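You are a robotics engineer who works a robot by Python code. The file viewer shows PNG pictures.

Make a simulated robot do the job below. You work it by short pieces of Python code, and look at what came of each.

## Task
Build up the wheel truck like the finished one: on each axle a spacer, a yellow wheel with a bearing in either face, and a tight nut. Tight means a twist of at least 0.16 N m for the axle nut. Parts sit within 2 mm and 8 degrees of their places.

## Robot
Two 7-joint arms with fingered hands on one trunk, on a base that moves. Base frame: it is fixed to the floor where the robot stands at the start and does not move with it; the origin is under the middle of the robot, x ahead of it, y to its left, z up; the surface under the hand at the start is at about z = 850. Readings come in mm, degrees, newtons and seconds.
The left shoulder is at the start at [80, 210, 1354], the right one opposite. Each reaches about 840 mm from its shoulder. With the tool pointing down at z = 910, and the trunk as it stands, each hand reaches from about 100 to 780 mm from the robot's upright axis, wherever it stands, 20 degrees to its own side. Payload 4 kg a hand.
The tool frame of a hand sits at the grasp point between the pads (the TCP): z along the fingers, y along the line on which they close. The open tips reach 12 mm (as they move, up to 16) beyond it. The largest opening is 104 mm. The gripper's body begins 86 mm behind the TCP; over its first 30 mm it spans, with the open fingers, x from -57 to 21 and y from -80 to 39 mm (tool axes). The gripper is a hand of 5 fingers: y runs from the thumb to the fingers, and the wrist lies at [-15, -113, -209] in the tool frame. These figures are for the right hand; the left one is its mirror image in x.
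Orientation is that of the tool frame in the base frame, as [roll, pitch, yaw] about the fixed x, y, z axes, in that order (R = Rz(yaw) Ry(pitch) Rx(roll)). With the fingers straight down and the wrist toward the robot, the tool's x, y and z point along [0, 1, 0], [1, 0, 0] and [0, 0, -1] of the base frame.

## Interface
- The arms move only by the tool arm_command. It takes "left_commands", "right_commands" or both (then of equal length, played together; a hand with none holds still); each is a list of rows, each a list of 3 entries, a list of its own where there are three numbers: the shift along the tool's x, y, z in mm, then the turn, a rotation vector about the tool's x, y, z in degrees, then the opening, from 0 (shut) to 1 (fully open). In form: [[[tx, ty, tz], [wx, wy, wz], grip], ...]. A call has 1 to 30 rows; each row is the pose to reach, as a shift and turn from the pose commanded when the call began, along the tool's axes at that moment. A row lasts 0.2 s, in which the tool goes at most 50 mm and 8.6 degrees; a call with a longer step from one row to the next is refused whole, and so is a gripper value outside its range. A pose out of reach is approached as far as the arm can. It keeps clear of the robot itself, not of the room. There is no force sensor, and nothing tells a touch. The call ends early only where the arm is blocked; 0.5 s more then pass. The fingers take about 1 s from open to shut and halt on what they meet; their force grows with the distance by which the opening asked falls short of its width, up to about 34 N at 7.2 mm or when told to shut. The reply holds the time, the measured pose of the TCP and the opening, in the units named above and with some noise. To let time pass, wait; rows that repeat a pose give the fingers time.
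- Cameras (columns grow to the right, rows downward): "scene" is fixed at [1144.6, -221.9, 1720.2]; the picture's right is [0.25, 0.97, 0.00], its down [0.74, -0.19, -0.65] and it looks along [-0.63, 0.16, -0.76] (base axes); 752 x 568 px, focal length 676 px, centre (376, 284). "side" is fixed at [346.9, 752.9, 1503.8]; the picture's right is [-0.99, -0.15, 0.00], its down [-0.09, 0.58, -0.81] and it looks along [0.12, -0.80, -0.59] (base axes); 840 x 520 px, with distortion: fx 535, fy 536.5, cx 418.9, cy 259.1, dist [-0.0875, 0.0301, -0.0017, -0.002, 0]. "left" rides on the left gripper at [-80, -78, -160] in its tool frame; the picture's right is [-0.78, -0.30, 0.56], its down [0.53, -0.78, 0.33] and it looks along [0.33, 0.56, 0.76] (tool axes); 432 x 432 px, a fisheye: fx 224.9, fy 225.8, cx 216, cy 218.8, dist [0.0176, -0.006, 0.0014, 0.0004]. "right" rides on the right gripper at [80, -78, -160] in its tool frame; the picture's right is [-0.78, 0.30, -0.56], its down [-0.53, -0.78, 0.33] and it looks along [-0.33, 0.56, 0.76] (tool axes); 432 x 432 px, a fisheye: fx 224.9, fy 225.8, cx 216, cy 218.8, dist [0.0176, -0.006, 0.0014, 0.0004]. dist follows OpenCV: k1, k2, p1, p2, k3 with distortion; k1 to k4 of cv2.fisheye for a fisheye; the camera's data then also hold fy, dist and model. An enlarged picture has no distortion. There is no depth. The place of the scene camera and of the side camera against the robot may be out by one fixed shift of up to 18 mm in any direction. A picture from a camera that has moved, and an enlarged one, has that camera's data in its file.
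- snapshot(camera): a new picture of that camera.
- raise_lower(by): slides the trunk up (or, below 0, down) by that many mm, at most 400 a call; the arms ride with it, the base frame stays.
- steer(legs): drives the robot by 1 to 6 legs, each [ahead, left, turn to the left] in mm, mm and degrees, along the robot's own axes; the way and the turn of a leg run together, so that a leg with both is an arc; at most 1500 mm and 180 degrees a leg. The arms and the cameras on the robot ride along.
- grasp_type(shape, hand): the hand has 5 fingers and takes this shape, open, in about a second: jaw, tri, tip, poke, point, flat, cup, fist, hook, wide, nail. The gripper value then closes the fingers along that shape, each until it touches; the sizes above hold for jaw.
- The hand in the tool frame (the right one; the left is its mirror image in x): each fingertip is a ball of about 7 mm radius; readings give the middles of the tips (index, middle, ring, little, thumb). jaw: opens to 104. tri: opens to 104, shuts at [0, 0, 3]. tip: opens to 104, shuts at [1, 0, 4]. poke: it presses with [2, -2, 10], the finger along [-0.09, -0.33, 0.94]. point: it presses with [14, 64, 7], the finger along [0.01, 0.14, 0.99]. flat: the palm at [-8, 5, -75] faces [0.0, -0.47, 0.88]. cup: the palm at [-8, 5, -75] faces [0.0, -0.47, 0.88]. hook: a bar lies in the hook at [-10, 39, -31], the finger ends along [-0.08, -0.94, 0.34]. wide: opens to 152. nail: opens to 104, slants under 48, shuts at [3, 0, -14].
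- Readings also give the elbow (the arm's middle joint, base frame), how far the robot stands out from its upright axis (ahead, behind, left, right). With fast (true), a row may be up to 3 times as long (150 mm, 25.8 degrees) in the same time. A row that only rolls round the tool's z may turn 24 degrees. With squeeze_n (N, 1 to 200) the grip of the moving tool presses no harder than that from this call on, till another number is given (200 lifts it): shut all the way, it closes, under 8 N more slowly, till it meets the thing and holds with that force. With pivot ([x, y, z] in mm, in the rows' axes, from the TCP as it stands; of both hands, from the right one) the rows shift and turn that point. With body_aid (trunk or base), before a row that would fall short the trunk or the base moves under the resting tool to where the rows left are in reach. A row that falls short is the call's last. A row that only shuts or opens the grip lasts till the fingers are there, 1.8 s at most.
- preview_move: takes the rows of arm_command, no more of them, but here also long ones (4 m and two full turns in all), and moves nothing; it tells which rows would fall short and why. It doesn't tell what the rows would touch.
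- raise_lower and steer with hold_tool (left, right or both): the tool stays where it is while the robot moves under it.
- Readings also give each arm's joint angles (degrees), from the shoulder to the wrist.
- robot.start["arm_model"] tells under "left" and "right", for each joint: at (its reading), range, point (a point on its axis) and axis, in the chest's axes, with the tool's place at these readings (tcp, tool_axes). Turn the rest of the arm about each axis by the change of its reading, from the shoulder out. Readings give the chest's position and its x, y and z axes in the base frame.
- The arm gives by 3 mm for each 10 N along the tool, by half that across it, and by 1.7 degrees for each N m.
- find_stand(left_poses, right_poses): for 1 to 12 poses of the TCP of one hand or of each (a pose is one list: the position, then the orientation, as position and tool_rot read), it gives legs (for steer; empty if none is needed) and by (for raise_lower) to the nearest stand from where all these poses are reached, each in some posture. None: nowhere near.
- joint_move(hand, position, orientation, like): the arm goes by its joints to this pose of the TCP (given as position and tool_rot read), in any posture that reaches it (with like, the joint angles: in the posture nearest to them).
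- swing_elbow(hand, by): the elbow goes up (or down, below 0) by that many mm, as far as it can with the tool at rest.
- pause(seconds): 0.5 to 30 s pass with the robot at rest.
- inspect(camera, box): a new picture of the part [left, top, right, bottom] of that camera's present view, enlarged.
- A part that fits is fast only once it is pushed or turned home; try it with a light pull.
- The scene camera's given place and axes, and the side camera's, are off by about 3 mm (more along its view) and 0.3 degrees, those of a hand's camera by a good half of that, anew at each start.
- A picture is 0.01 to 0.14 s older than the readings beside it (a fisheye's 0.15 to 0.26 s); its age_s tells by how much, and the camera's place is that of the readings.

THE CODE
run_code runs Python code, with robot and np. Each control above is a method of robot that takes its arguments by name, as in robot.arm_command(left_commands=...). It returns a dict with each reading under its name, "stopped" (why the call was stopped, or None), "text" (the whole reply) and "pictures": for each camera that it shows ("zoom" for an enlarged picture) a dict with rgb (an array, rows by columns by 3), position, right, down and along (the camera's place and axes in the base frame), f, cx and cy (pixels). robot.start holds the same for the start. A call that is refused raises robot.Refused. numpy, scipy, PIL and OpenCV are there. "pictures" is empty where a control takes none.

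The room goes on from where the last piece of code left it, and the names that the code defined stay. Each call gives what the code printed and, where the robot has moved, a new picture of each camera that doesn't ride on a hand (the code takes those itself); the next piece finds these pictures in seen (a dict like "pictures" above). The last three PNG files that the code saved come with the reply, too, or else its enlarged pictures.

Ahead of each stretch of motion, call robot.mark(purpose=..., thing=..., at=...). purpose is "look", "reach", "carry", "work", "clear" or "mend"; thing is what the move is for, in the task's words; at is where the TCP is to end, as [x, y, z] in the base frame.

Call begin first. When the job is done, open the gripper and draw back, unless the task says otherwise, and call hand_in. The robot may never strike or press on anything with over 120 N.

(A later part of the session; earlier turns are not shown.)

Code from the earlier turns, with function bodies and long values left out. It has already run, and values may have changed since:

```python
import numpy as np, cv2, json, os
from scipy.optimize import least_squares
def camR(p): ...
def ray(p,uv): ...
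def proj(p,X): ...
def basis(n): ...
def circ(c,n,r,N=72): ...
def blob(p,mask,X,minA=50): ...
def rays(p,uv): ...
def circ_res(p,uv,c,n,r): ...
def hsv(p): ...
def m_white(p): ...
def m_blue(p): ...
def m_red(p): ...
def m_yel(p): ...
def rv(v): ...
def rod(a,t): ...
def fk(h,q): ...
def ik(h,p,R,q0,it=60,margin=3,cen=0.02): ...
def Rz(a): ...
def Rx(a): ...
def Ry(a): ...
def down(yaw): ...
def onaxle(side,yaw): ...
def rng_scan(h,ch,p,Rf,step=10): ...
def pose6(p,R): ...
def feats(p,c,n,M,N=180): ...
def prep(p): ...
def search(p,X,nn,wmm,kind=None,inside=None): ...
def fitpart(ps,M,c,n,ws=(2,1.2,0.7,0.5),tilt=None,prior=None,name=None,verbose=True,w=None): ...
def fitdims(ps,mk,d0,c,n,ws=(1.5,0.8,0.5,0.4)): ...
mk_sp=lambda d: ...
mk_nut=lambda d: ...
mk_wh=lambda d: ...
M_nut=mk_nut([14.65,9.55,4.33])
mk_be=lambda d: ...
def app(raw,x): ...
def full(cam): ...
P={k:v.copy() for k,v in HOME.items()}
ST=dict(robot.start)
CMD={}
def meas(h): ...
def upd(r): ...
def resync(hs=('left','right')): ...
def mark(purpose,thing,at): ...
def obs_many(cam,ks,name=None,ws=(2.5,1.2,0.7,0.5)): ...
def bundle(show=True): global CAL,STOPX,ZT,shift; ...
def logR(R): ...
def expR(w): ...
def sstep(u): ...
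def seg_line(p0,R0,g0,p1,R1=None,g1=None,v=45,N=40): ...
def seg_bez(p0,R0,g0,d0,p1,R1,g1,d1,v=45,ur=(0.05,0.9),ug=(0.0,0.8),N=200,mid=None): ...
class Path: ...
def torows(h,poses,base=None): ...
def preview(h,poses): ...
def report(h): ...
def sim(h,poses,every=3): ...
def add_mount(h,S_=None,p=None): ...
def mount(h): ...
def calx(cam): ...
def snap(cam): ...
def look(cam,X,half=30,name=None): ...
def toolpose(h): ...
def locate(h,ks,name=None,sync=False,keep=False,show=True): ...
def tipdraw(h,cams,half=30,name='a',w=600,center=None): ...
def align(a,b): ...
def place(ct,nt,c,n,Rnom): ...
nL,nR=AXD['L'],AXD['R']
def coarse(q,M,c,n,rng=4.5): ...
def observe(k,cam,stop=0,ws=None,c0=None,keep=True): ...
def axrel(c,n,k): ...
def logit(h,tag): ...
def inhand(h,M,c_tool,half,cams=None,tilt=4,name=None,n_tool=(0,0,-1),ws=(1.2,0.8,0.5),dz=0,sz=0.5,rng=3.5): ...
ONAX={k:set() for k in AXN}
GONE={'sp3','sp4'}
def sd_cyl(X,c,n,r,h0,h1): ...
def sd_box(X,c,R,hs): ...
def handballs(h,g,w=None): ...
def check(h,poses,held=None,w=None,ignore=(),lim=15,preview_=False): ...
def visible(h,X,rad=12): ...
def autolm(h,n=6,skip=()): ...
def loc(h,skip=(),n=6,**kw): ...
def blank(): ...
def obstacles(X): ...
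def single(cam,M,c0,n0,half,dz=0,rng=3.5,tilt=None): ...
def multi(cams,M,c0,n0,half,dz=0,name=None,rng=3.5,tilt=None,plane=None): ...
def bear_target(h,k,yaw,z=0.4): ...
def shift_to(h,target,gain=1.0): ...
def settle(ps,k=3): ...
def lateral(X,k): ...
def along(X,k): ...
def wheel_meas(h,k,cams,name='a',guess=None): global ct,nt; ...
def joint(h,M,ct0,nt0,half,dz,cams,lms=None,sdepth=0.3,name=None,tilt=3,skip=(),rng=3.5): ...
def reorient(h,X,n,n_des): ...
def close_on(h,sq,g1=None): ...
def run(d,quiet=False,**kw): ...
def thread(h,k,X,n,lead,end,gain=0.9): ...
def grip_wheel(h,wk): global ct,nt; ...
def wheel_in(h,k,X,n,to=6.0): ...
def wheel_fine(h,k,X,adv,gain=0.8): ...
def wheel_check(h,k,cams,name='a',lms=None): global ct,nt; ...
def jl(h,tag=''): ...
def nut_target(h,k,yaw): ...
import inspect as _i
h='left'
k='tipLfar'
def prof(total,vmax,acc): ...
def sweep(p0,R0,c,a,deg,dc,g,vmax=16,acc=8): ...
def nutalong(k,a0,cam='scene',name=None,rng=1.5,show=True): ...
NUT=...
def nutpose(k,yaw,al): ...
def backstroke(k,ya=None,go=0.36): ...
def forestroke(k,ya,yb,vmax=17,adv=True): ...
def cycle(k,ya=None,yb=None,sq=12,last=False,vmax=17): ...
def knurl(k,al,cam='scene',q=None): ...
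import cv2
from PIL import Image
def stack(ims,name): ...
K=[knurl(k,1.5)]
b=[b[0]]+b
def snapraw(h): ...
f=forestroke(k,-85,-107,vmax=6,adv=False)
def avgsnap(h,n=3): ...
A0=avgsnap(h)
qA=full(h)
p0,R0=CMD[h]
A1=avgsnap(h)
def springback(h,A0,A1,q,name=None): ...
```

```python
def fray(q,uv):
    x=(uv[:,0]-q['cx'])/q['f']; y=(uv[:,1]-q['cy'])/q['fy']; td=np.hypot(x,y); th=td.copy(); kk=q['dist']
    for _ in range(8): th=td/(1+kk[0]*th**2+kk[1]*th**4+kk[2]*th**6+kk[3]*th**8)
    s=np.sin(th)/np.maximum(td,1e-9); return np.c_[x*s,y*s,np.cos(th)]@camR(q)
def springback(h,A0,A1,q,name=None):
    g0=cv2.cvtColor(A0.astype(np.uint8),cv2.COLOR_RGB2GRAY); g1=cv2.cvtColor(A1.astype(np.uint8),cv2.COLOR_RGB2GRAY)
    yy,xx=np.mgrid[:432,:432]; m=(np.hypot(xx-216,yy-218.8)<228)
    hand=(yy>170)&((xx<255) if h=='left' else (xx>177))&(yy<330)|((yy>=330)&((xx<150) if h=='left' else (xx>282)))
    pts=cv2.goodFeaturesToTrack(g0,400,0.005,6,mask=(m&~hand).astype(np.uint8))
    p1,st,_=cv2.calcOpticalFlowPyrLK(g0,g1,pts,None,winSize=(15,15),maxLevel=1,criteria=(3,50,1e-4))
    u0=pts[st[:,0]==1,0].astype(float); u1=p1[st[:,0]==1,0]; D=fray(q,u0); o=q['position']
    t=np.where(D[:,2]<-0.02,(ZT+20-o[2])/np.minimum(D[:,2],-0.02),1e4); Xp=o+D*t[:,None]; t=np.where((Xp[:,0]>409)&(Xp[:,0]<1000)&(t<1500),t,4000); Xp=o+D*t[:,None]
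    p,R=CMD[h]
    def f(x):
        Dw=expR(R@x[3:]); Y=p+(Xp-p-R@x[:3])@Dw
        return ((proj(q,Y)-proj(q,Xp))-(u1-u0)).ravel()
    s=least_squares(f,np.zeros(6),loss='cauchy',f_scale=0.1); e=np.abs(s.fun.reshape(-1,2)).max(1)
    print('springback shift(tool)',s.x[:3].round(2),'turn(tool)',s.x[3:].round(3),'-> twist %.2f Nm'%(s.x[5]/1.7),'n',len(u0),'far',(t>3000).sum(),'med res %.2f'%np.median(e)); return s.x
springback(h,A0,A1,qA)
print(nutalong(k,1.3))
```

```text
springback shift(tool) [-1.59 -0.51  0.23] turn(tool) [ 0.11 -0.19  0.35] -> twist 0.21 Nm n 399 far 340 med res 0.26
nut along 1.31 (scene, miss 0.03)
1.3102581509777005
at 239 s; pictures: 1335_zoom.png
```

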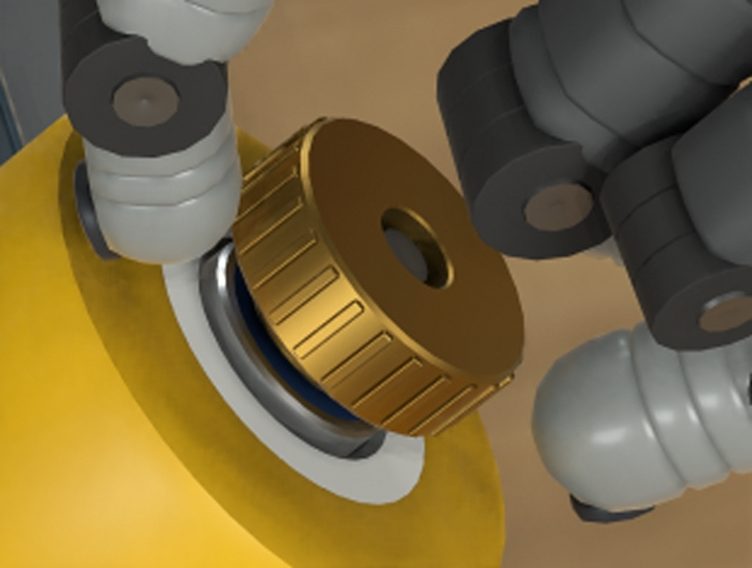

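```python
b,ya=backstroke(k,ya=-85,go=0.42); b=b[1:]+[b[-1]]
mark('work','axle nut',b[-1][0]); run({h:b},quiet=True,squeeze_n=34)
K=[K[2]]; print(ST['left_opening'],ST['left_fingertips'])
f=forestroke(k,-85,-120,vmax=7,adv=False); run({h:settle(f,3)},quiet=True); NUT[k]['yaw']=-120
print(nutalong(k,1.3)); K.append(knurl(k,1.3)); print(ST['left_opening'],ST['left_fingertips'])
stack(K,'b'); tipdraw(h,['left','scene'],half=30,name='a')
A0=avgsnap(h); qA=full(h)
```

```text
19.4 [[-10.0, 15.6, 3.1], [7.6, 17.4, 3.9], [25.3, -7.4, -61.2], [36.3, -6.9, -66.9], [-0.1, -19.3, 1.8]]
nut along 1.30 (scene, miss 0.04)
1.298156412000573
7.8 [[-10.2, 6.7, 2.9], [8.8, 12.7, 3.0], [24.8, -4.6, -64.7], [37.5, -4.8, -70.8], [-12.3, 2.4, -4.1]]
at 245 s; pictures: scene, side, b.png, a.png
```

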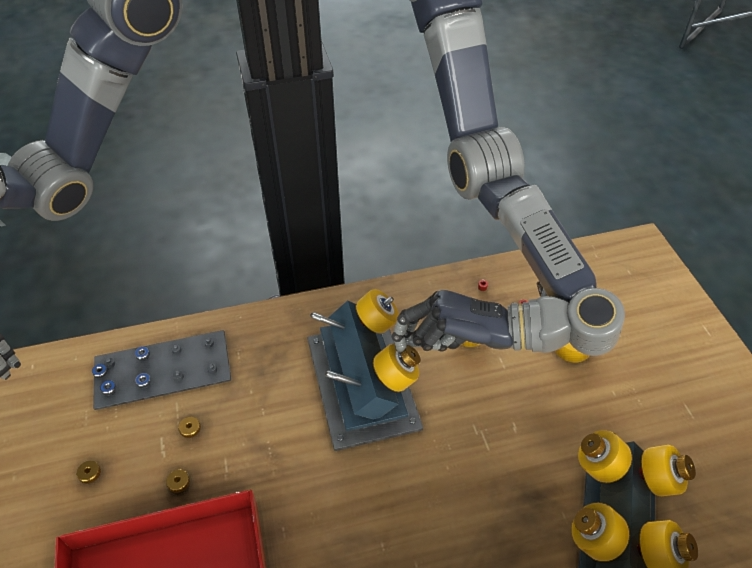

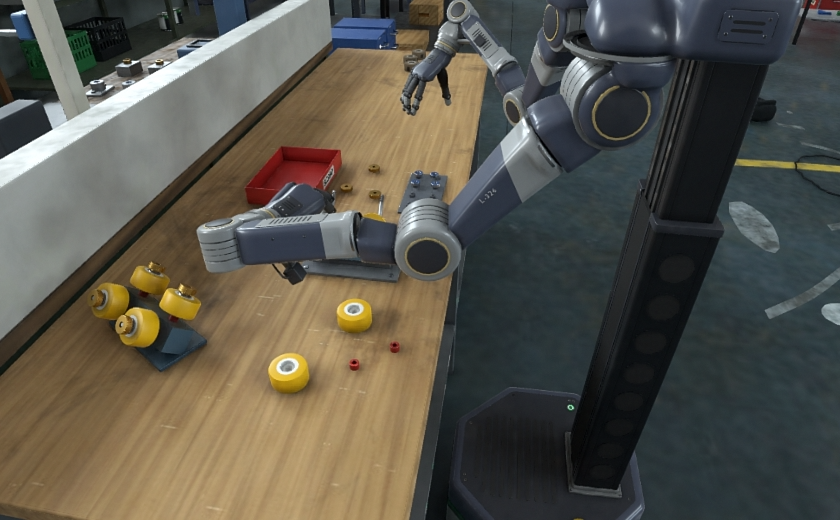

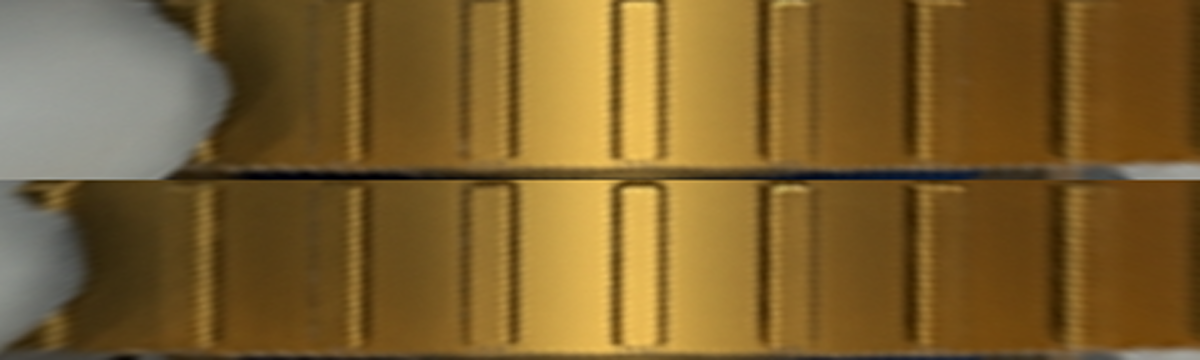

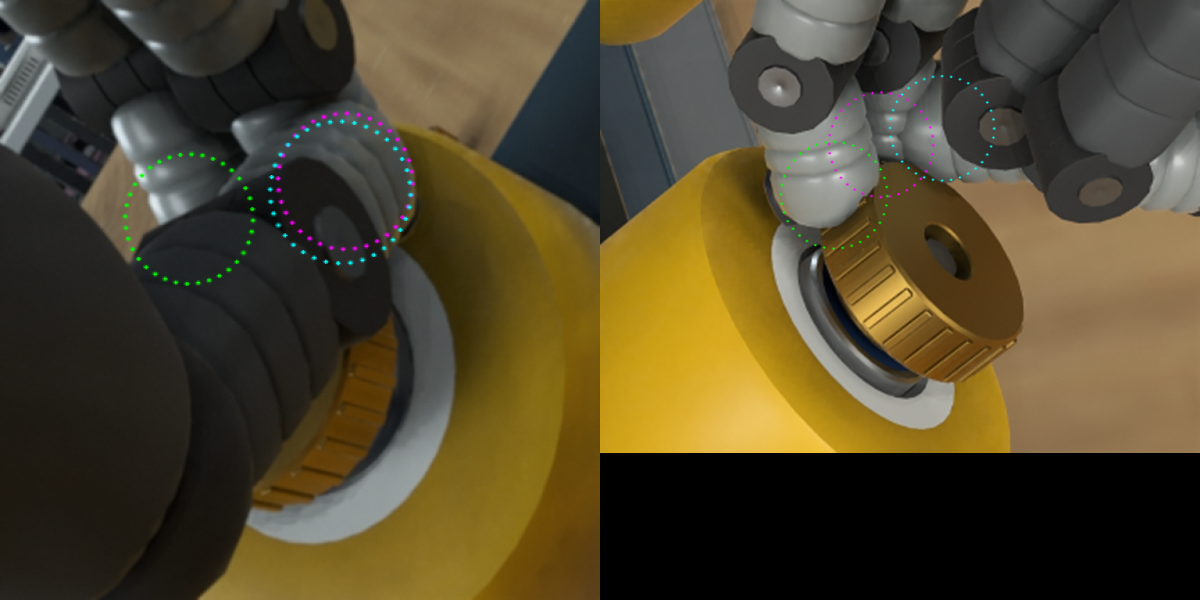

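```python
p0,R0=CMD[h]; mark('clear','axle nut',p0)
run({h:[(p0,R0,0.42)]*4},quiet=True)
A1=avgsnap(h); x=springback(h,A0,A1,qA)
r=np.array([-15,113,209.]); print('wrist-centred would be',np.cross(np.radians(x[3:]),r))
q=np.array(ST['left_joint angles']); pp_,RR,Ps,As=fk(h,q); print('axes in tool',(np.array(As)@RR).round(2)); print('points in tool',((np.array(Ps)-pp_)@RR).round(0))
print(ST['left_fingertips'])
K.append(knurl(k,1.3)); stack(K,'b')
```

```text
springback shift(tool) [ 6.58 -6.1   0.82] turn(tool) [ 0.49  0.66 -0.55] -> twist -0.33 Nm n 393 far 344 med res 0.35
wrist-centred would be [ 3.49 -1.65  1.14]
axes in tool [[ 0.36  0.61 -0.7 ]
 [ 0.45  0.55  0.71]
 [-0.39  0.83 -0.39]
 [ 0.45  0.54  0.71]
 [-0.76  0.64 -0.01]
 [ 0.56  0.66 -0.5 ]
 [ 0.   -0.6  -0.8 ]]
points in tool [[-300.  364. -378.]
 [-325.  321. -328.]
 [-289.  246. -293.]
 [-224.   69. -199.]
 [-141.   18. -212.]
 [  15. -113. -209.]
 [  15.  -71. -153.]]
[[-9.5, 29.4, 4.5], [9.6, 29.3, 3.8], [24.3, -7.0, -55.6], [36.1, -7.8, -61.5], [-0.2, -30.4, 2.9]]
at 246 s; pictures: scene, side, b.png
```

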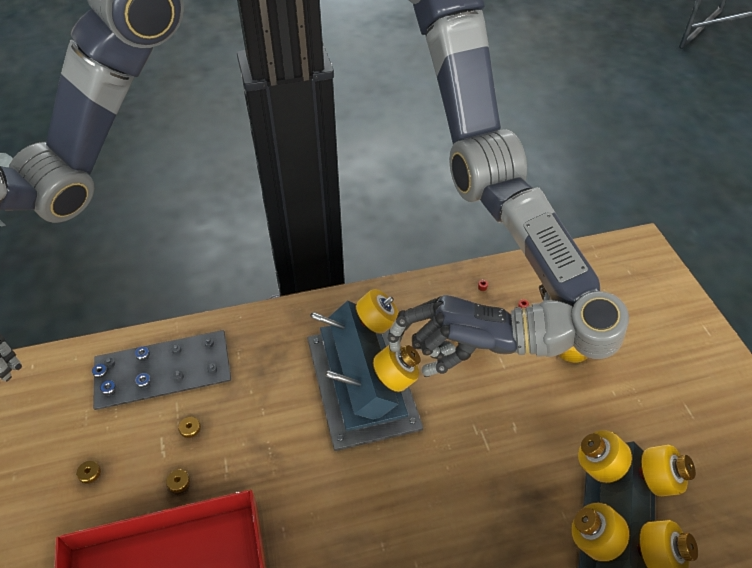

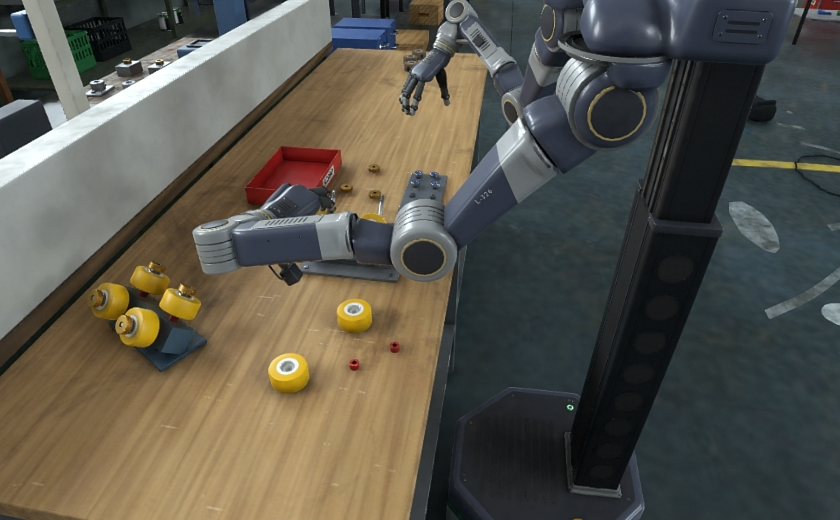

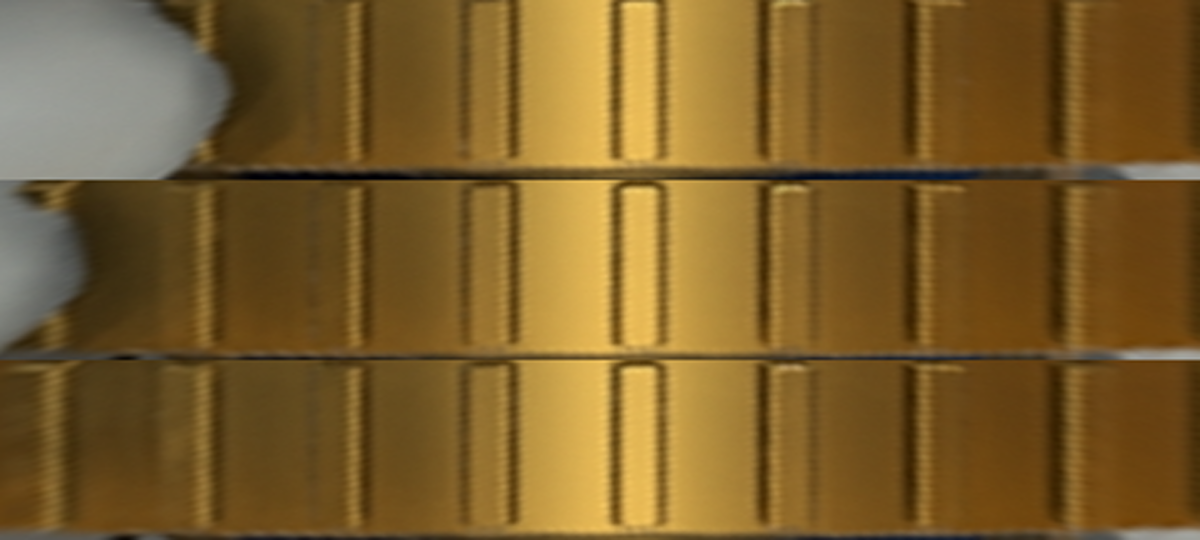

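```python
ONAX['tipLfar'].add('nut'); h='left'
for yaw in(-25,-35,-45):
    pt,Rt=nut_target(h,'n2',yaw); ph=pt+[0,0,18]
    pl=Path(h).by(nL*18,v=18).curve(nL*110,ph+[0,0,25],Rt,[0,0,190],g=0.46,v=45,ur=(0.03,0.85)).line(ph,v=15).rows(acc=9)
    check(h,pl,ignore=('n2',),lim=30)
for r in pl[::2]: print(r[0].round(0))
```

```text
left 21 rows; ik err 0.1 joint use 0.97 end q [-36.  55. -51.  41.  12. -59.  50.] elbow [ 413.  -28. 1102.] | near (mm,row,ball): {'tipLfar': (16.4, 0, 1), 'tipLfar_wheel': (6.7, 0, 2), 'tipLfar_nut': (5.3, 0, 0), 'table': (18.8, 20, 1), 'n3': (27.2, 20, 4)}
left 20 rows; ik err 0.1 joint use 0.97 end q [-32.  55. -53.  43.  19. -54.  38.] elbow [ 420.  -14. 1101.] | near (mm,row,ball): {'tipLfar': (16.3, 0, 1), 'tipLfar_wheel': (6.6, 0, 2), 'tipLfar_nut': (5.3, 0, 0), 'table': (18.8, 19, 1), 'n3': (27.7, 19, 2)}
left 19 rows; ik err 0.1 joint use 0.97 end q [-29.  55. -54.  44.  28. -50.  24.] elbow [ 426.   -4. 1102.] | near (mm,row,ball): {'tipLfar': (16.3, 0, 1), 'tipLfar_wheel': (6.6, 0, 2), 'tipLfar_nut': (5.3, 0, 0), 'table': (18.8, 18, 1), 'n3': (28.9, 18, 2)}
[654. -47. 980.]
[ 653.  -32. 1008.]
[ 649.  -59. 1032.]
[ 643. -109. 1044.]
[ 637. -170. 1047.]
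[ 630. -238. 1037.]
[ 623. -313. 1007.]
[ 619. -362.  948.]
[ 618. -369.  905.]
[ 618. -369.  882.]
at 246 s; pictures: none, as the robot has not moved
```

```python
def rowclear(h,poses,w=None,held=None,ignore=()):
    o=[]
    for p,R,g in poses:
        B=handballs(h,g,w); X=p+B[:,:3]@R.T; r=B[:,3]
        if held is not None:
            c,n,rad,hh=held; E=np.vstack([circ(np.array(c)-np.array(n)*z,n,rad,12) for z in(0,hh)]); X=np.vstack([X,p+E@R.T]); r=np.r_[r,np.zeros(len(E))]
        d={kk:(v-r).min() for kk,v in obstacles(X).items() if kk not in ignore}; kk=min(d,key=d.get); o.append('%s %.0f'%(kk,d[kk]))
    print(' | '.join(o))
pt,Rt=nut_target(h,'n2',-35); ph=pt+[0,0,18]
pl=Path(h).by(nL*20,v=18).curve(nL*120,ph+[0,0,25],Rt,[0,0,190],g=0.46,v=45,ur=(0.03,0.85)).line(ph,v=15).rows(acc=9)
rowclear(h,pl,ignore=('n2',))
mark('reach','axle nut',pt)
run({h:settle(pl)},quiet=True)
loc(h,name='a',keep=True); print(toolpose(h)[0]-ph)
tipdraw(h,['left','scene'],half=45,name='b',center=P['n2'])
```

```text
tipLfar_nut 6 | tipLfar_nut 18 | tipLfar_nut 31 | tipLfar_nut 38 | tipLfar_nut 38 | tipLfar_nut 33 | tipLfar_nut 36 | tipLfar_wheel 42 | tipLfar_wheel 56 | tipRfar 60 | tipRfar 60 | tipRfar 72 | tipRfar 93 | tipRnear 119 | n3 111 | n3 80 | n3 56 | n3 41 | table 27 | table 19
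locate left [ 618.27 -368.38  883.01] vs cmd [0.17 1.27 1.18] [-0.29 -0.2  -0.03] vs reading [0.97 0.92 0.81] res {'b3': 0.3, 'b4': 0.5, 'n2': 1.3, 'n4': 0.2}
[0.17 1.27 1.18]
at 251 s; pictures: scene, side, a.png, b.png
```

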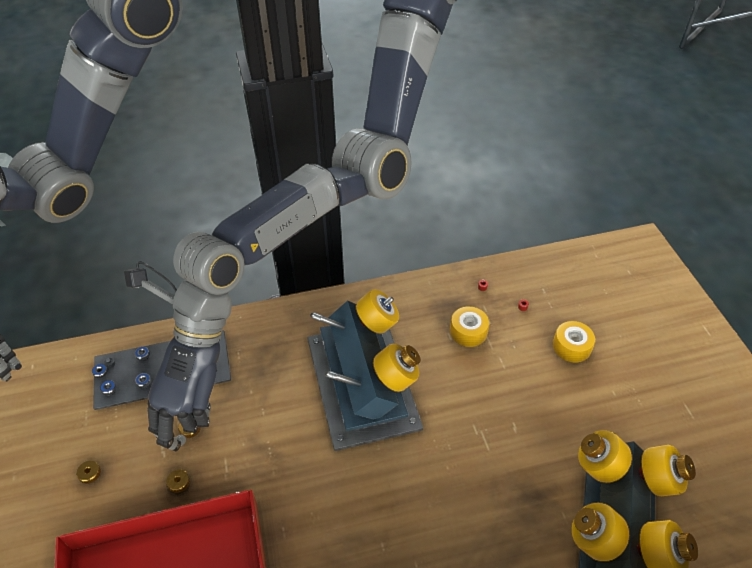

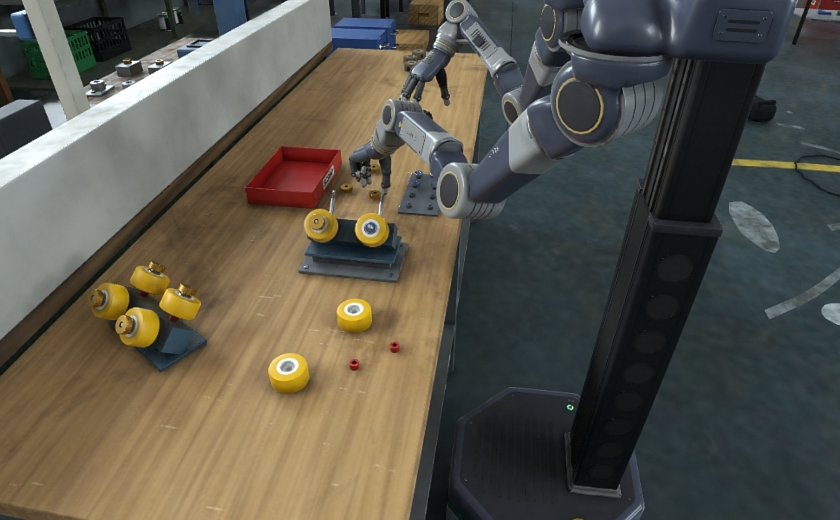

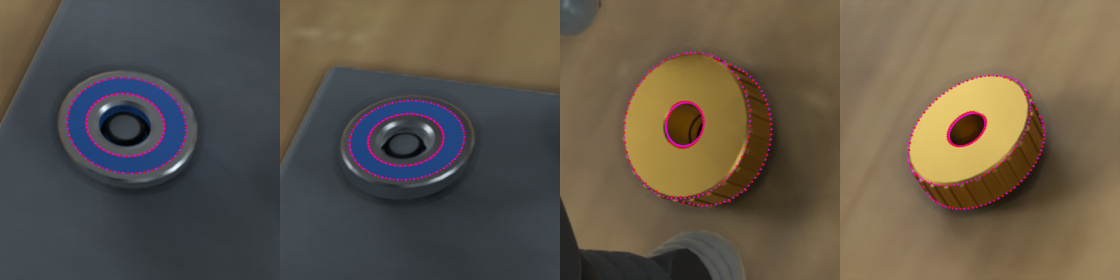

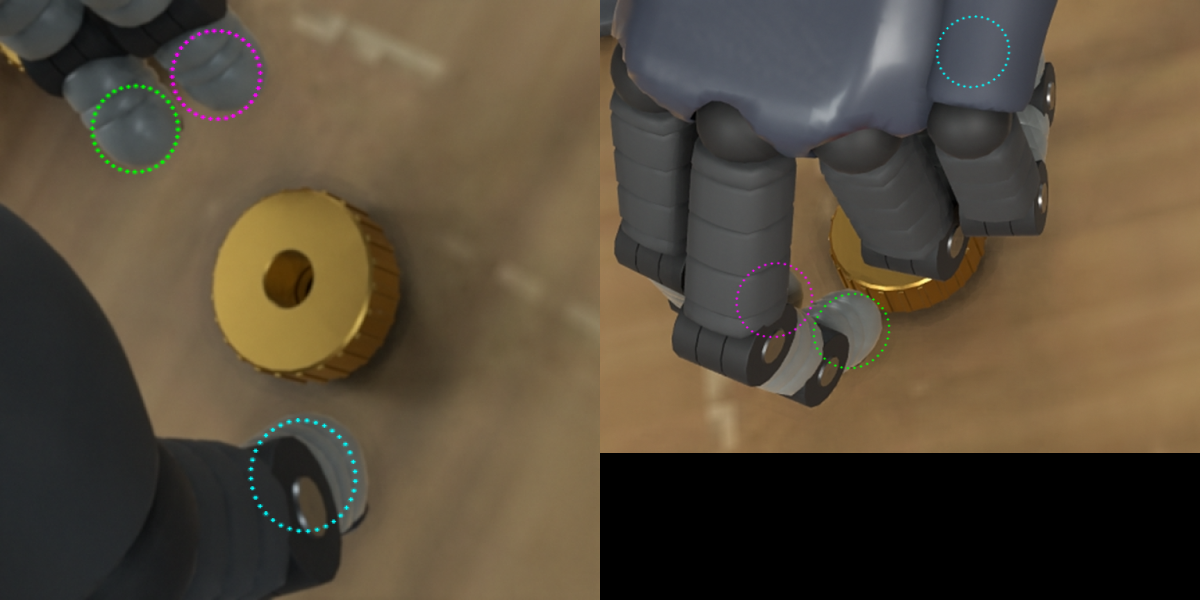

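```python
p1=shift_to(h,pt+[0,0,-0.2])
run({h:settle(Path(h).line(p1,g=0.36,v=7).rows(acc=4),2)+[(p1,Rt,0.0),(p1,Rt,0.0)]},squeeze_n=12,quiet=True)
print(ST['left_opening'],ST['left_fingertips']); GONE.add('n2')
X,n,ct,nt=joint(h,M_nut,np.array([0.5,0.8,0.0]),np.array([0,0,-1.]),26,5,['right'],name='a')
k='tipLnear'
for y0,y1 in((55,-150),(60,-180),(65,-175)):
    pp,Rp=place(ct,np.array([0,0,-1.]),P[k]+nL*18.5,nL,onaxle('L',y0))
    pl=Path('left').by([0,0,25],v=20).curve([0,0,190],pp+nL*12,Rp,nL*110,v=45).line(pp,v=8).rows(acc=8)
    sw=[(P[k]+nL*2,onaxle('L',y),0.3) for y in np.linspace(y0,y1,16)]
    check('left',pl+sw,held=(ct,nt,15,14),w=23,ignore=(k,k+'_wheel','table'),lim=40)
    print(preview(h,pl+sw)[:600])
```

```text
23.2 [[-8.5, 16.9, 4.4], [7.8, 20.2, 4.6], [24.8, -6.8, -58.6], [36.3, -8.3, -63.8], [-1.1, -18.6, 2.9]]
joint [ 618.51 -368.99  864.64] sig [0.19 0.13 0.3 ] in tool [ 1.89  0.49 -0.87] [ 0.02  0.01 -1.  ] tool-cmd [-0.9   0.65  1.32] 
   lm {'b3': 0.4, 'b4': 0.5, 'n4': 0.8} part [-0.2  0.2 -0.8 -0.1  1.4]
left 37 rows; ik err 0.1 joint use 0.97 end q [  33.   47.  -61.   63.  109. -105. -136.] elbow [ 377.  228. 1074.] | near (mm,row,ball): {'n3': (26.8, 0, 4), 'tipLfar_wheel': (33.7, 24, 3), 'tipLfar_nut': (39.8, 26, 4)}
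every row is in reach
left fingertips at the last pose, as now bent (base frame): [[534.0, -57.0, 971.0], [540.0, -68.0, 982.0], [571.0, -25.0, 1027.0], [578.0, -27.0, 1037.0], [569.0, -48.0, 964.0]]
left 37 rows; ik err 0.1 joint use 0.97 end q [  31.   56.  -69.   66.  105. -107. -158.] elbow [ 409.  236. 1110.] | near (mm,row,ball): {'n3': (26.9, 0, 4), 'tipLfar_wheel': (33.7, 24, 3), 'tipLfar_nut': (39.8, 24, 3)}
every row is in reach
left fingertips at the last pose, as now bent (base frame): [[536.0, -50.0, 964.0], [533.0, -62.0, 976.0], [560.0, -30.0, 1032.0], [561.0, -33.0, 1044.0], [572.0, -55.0, 970.0]]
left 38 rows; ik err 0.1 joint use 0.97 end q [  31.   54.  -67.   65.  106. -107. -155.] elbow [ 405.  234. 1103.] | near (mm,row,ball): {'n3': (26.8, 0, 4), 'tipLfar_wheel': (33.7, 27, 4), 'tipLfar_nut': (39.8, 27, 4)}
every row is in reach
left fingertips at the last pose, as now bent (base frame): [[535.0, -51.0, 965.0], [534.0, -63.0, 977.0], [562.0, -29.0, 1031.0], [564.0, -33.0, 1043.0], [572.0, -54.0, 969.0]]
at 253 s; pictures: scene, side, a.png
```

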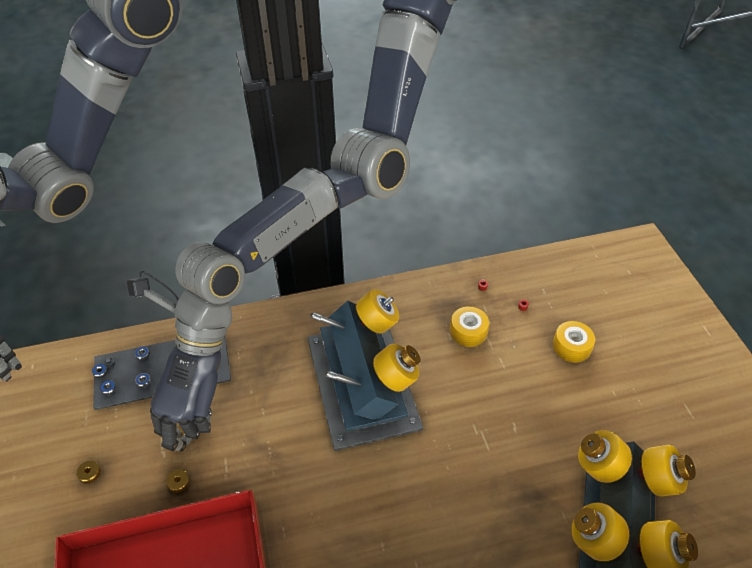

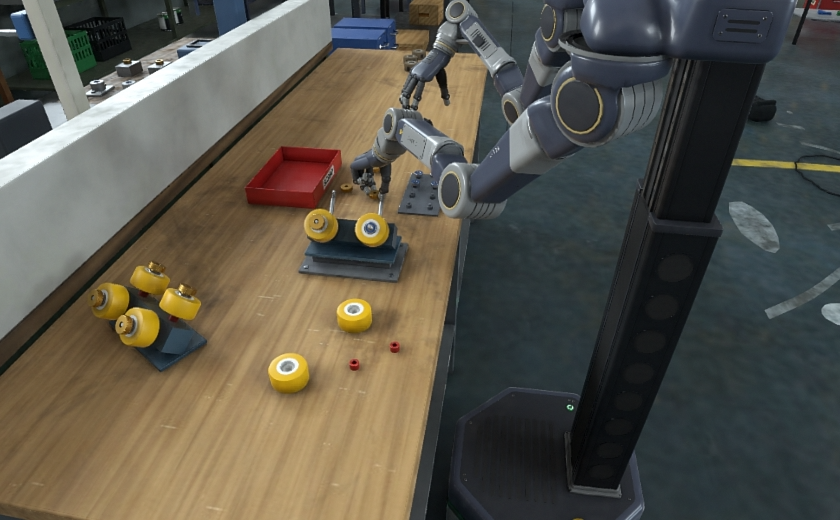

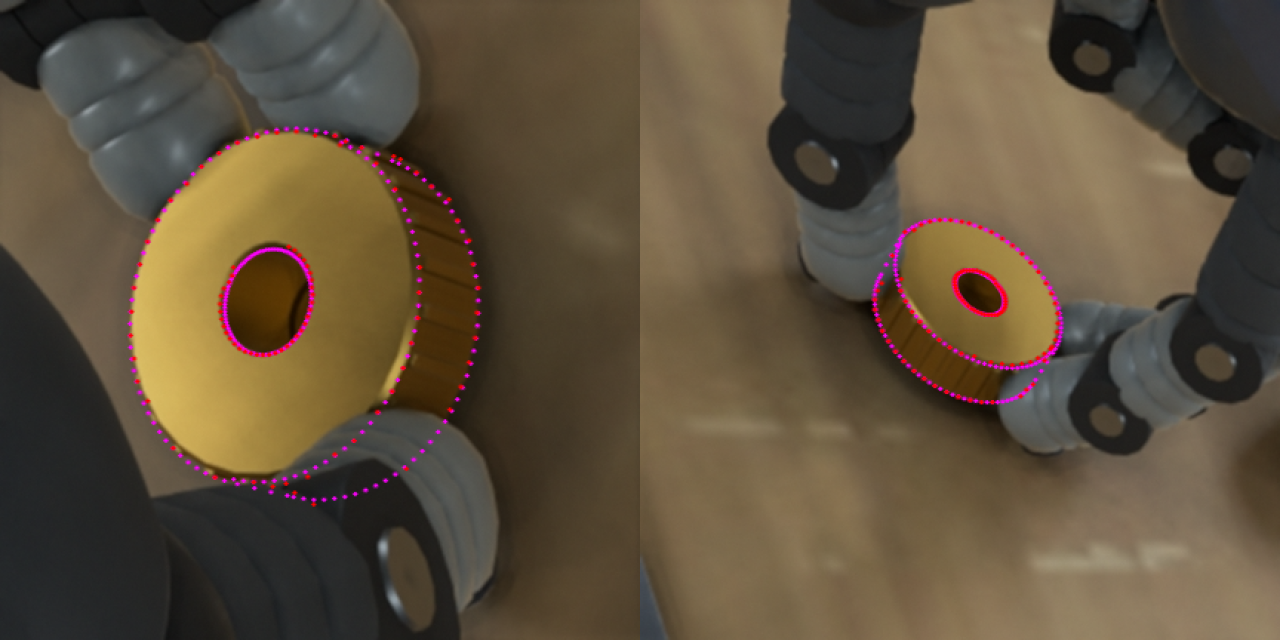

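```python
y0,y1=60,-178
sw=[(P[k]+nL*1,onaxle('L',y),0.36) for y in np.linspace(y0,y1,16)]
rowclear(h,sw,ignore=(k,k+'_wheel','tipLfar_wheel','tipLfar_nut','tipLfar','truck'))
print(obstacles(np.zeros((1,3))).keys())
ctg=ct+np.array([0.1,0.7,0])
pp,Rp=place(ctg,np.array([0.01,0.02,-1.]),P[k]+nL*18.0,nL,onaxle('L',y0)); pp=pp-np.array([-2.2,-0.6,-0.6])
pl=Path('left').by([0,0,25],v=20).curve([0,0,190],pp+nL*12,Rp,nL*110,v=45).line(pp,v=8).rows(acc=8)
rowclear(h,pl,w=23,held=(ct,nt,15,14))
mark('carry','axle nut',pp)
run({'left':settle(pl)},quiet=True)
loc('right',show=False)
X,n,ct,nt=joint('left',M_nut,ct,nt,26,5,['scene','right'],name='a',skip=(k,)); axrel(X,n,k)
```

```text
block 49 | block 49 | block 49 | block 49 | block 49 | block 49 | block 49 | block 49 | block 49 | block 49 | block 49 | block 49 | block 49 | block 49 | block 49 | block 49
dict_keys(['table', 'block', 'truckbase', 'tipLnear', 'tipLnear_wheel', 'tipLfar', 'tipLfar_wheel', 'tipLfar_nut', 'tipRnear', 'tipRfar', 'w1', 'w3', 'sp1', 'sp2', 'n3', 'n4', 'b3', 'b4', 'b7', 'b8', 'tray', 'model'])
table 9 | table 26 | table 50 | table 80 | table 108 | tipRfar 104 | tipRfar 86 | tipRfar 75 | tipRnear 66 | tipRnear 56 | tipRnear 56 | tipLnear_wheel 61 | tipLnear_wheel 46 | tipLnear_wheel 41 | tipLnear 43 | tipLnear 42 | tipLnear 41 | tipLnear 34 | tipLnear 22 | tipLnear 15 | tipLnear 10
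joint [553.5  -41.2  983.29] sig [0.07 0.07 0.12] in tool [ 2.31  1.35 -0.16] [ 0.02  0.02 -1.  ] tool-cmd [-2.03  1.18 -1.92] 
   lm {'sp2': 0.9, 'w3': 0.7, 'n3': 0.1} part [ 0.2  0.1  3.7  0.1  3.4 -0.5 -1.5]
rel to tipLnear along 17.61 x -0.01 cross 2.52 tilt x -0.7 cross 0.7
at 258 s; pictures: scene, side, a.png
```

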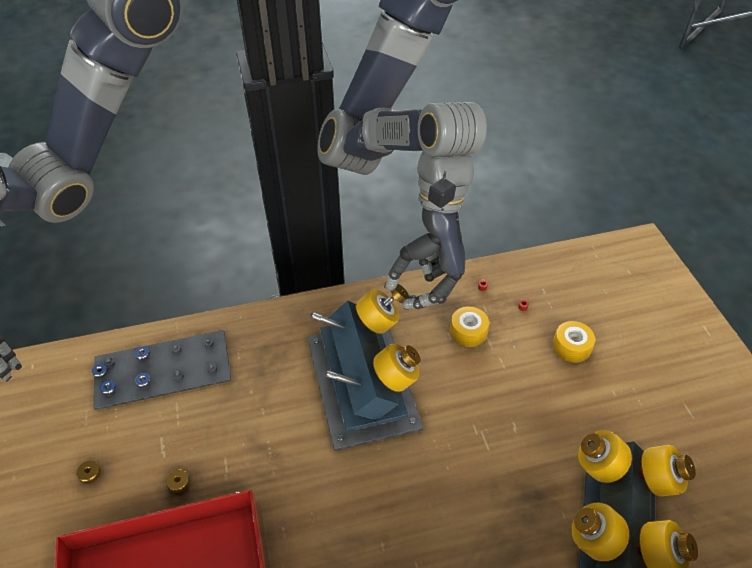

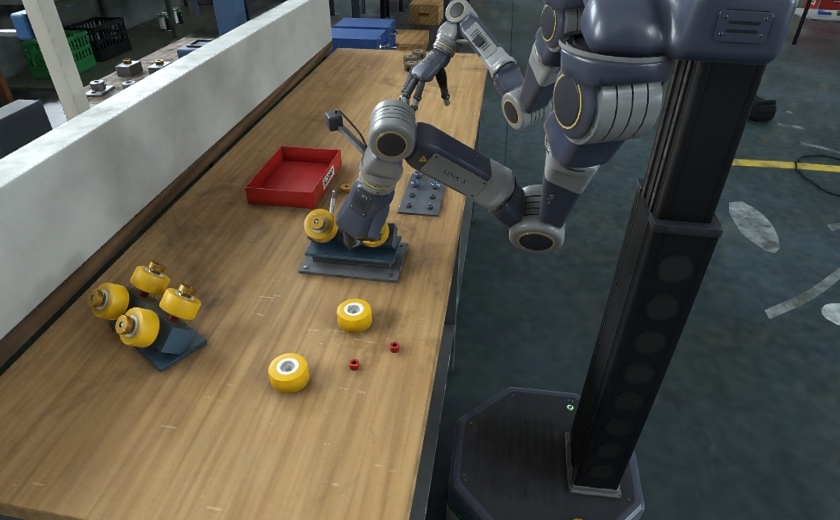

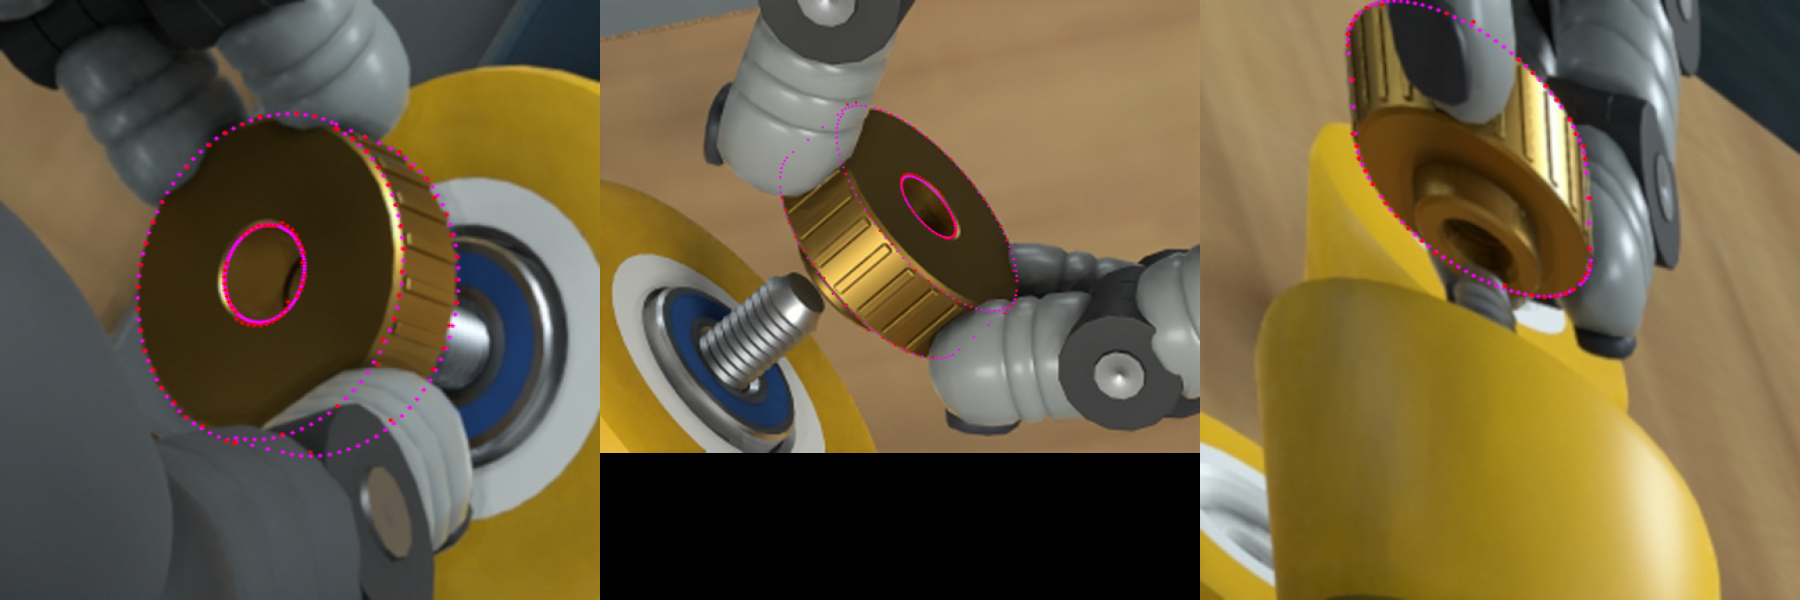

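```python
X,n,ct,nt=joint('left',M_nut,ct,nt,26,5,['scene','right'],skip=(k,),sdepth=0.8); axrel(X,n,k)
p0,R1=reorient(h,X,n,nL); p1=p0-lateral(X,k)*0.9; d=along(X,k)
mark('carry','axle nut',p1-nL*(d-5.3))
run({h:settle(Path(h).line(p1-nL*(d-15.8),R1,v=1.2).by(-nL*4.0,v=1.8).by(-nL*6.5,v=2.5).rows(acc=3))},quiet=True)
loc('right',show=False)
X,n,ct,nt=joint('left',M_nut,ct,nt,26,5,['scene','right'],name='a',skip=(k,),sdepth=0.6)
axrel(X,n,k); print(ST['left_opening'],ST['left_fingertips']); nutalong(k,along(X,k))
```

```text
joint [553.51 -41.17 983.24] sig [0.07 0.08 0.09] in tool [ 2.33  1.43 -0.14] [ 0.02  0.02 -1.  ] tool-cmd [-2.04  1.16 -1.9 ] 
   lm {'sp2': 0.7, 'w3': 0.8, 'n3': 0.3} part [ 0.1  0.3  0.1  0.2  2.7 -0.4 -0.7]
rel to tipLnear along 17.60 x -0.01 cross 2.57 tilt x -0.4 cross 0.6
joint [553.4  -51.02 977.13] sig [0.07 0.08 0.09] in tool [ 2.56  2.03 -0.52] [ 0.01  0.02 -1.  ] tool-cmd [-2.24  0.94 -0.78] 
   lm {'sp2': 1.0, 'w3': 1.0, 'n3': 0.8} part [-0.   0.8  0.   0.7  2.7  0.2 -0.5]
rel to tipLnear along 6.31 x -0.11 cross -0.07 tilt x 0.1 cross 0.2
21.0 [[-7.8, 16.3, 4.2], [8.1, 20.1, 4.1], [25.0, -3.8, -65.8], [36.9, -5.9, -71.0], [1.0, -17.6, 3.5]]
nut along 6.38 (scene, miss 0.21)
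at 261 s; pictures: scene, side, a.png
```

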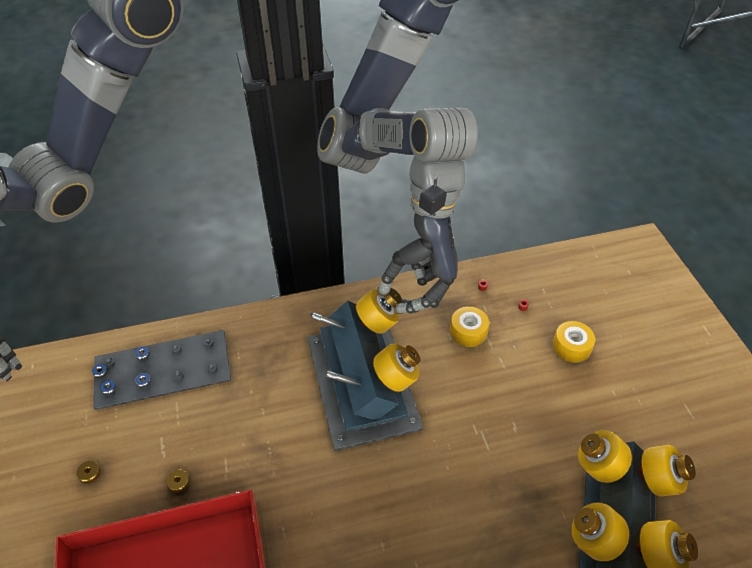

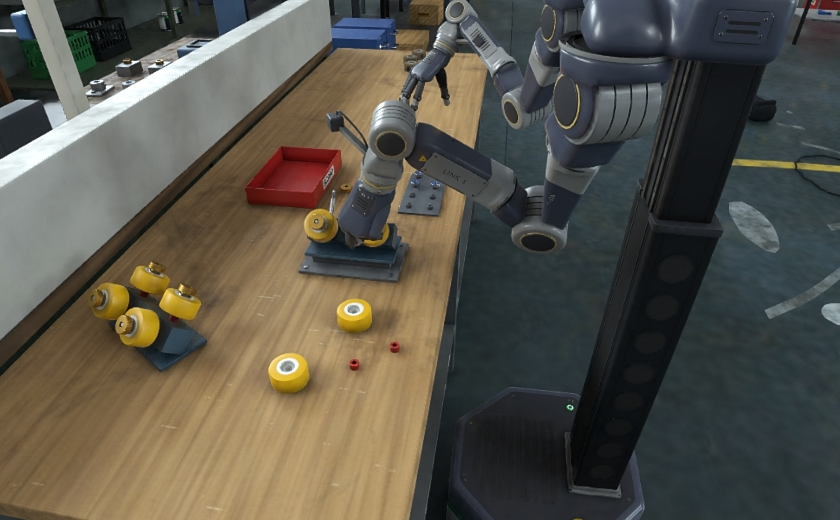

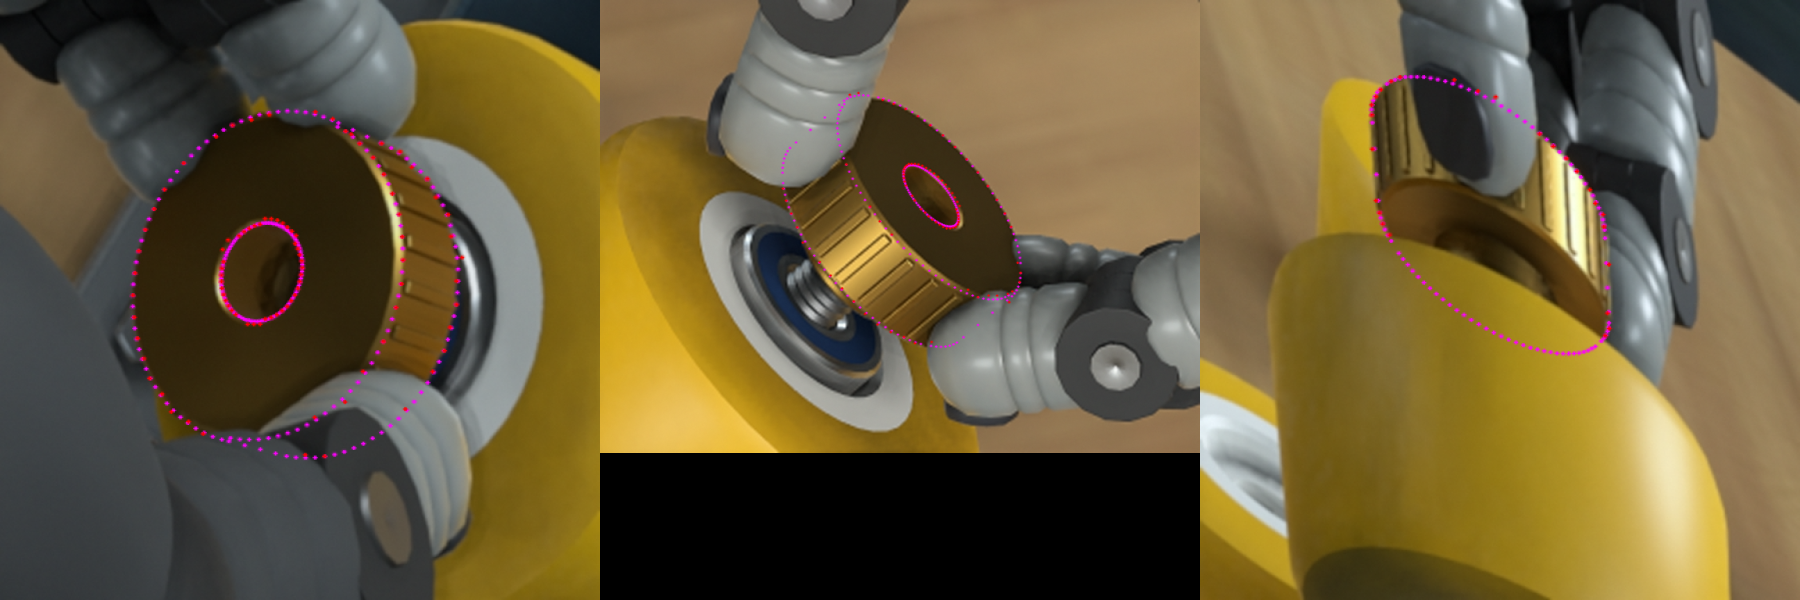

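```python
p,R=toolpose(h); p0,R0=CMD[h]; c=X-(p-p0)
s1=sweep(p0,R0,c,nL,238,-nL*0.8+np.array([-1.0,0.6,-0.4]),0.0,vmax=17)
mark('work','axle nut',s1[-1][0])
run({h:settle(s1,2)},quiet=True)
al=nutalong(k,5.5)
def handon(h,k,al,ct0,name=None):
    """hand pose from the nut, which sits on the axle"""
    X,n,ct_,nt_=joint(h,M_nut,ct0,np.array([0,0,-1.]),26,5,['scene'],skip=(k,),name=name,sdepth=0.8); axrel(X,n,k); return ct_
ct=handon(h,k,al,ct,'a'); print(ST['left_opening'],ST['left_joint angles'])
```

```text
nut along 5.57 (scene, miss 0.08)
joint [553.79 -51.47 976.66] sig [0.17 0.09 0.24] in tool [ 2.16  1.64 -0.57] [ 0.03  0.03 -1.  ] tool-cmd [-1.24  0.09 -0.05] 
   lm {'w1': 0.2, 'b3': 3.1, 'b4': 0.9, 'b8': 0.7} part [-0.1 -0.1 -0.5 -0.   0.2]
rel to tipLnear along 5.66 x 0.28 cross -0.06 tilt x -0.0 cross 0.2
22.5 [29.6, 54.7, -66.9, 62.8, 105.8, -109.2, -159.0]
at 267 s; pictures: scene, side, a.png
```

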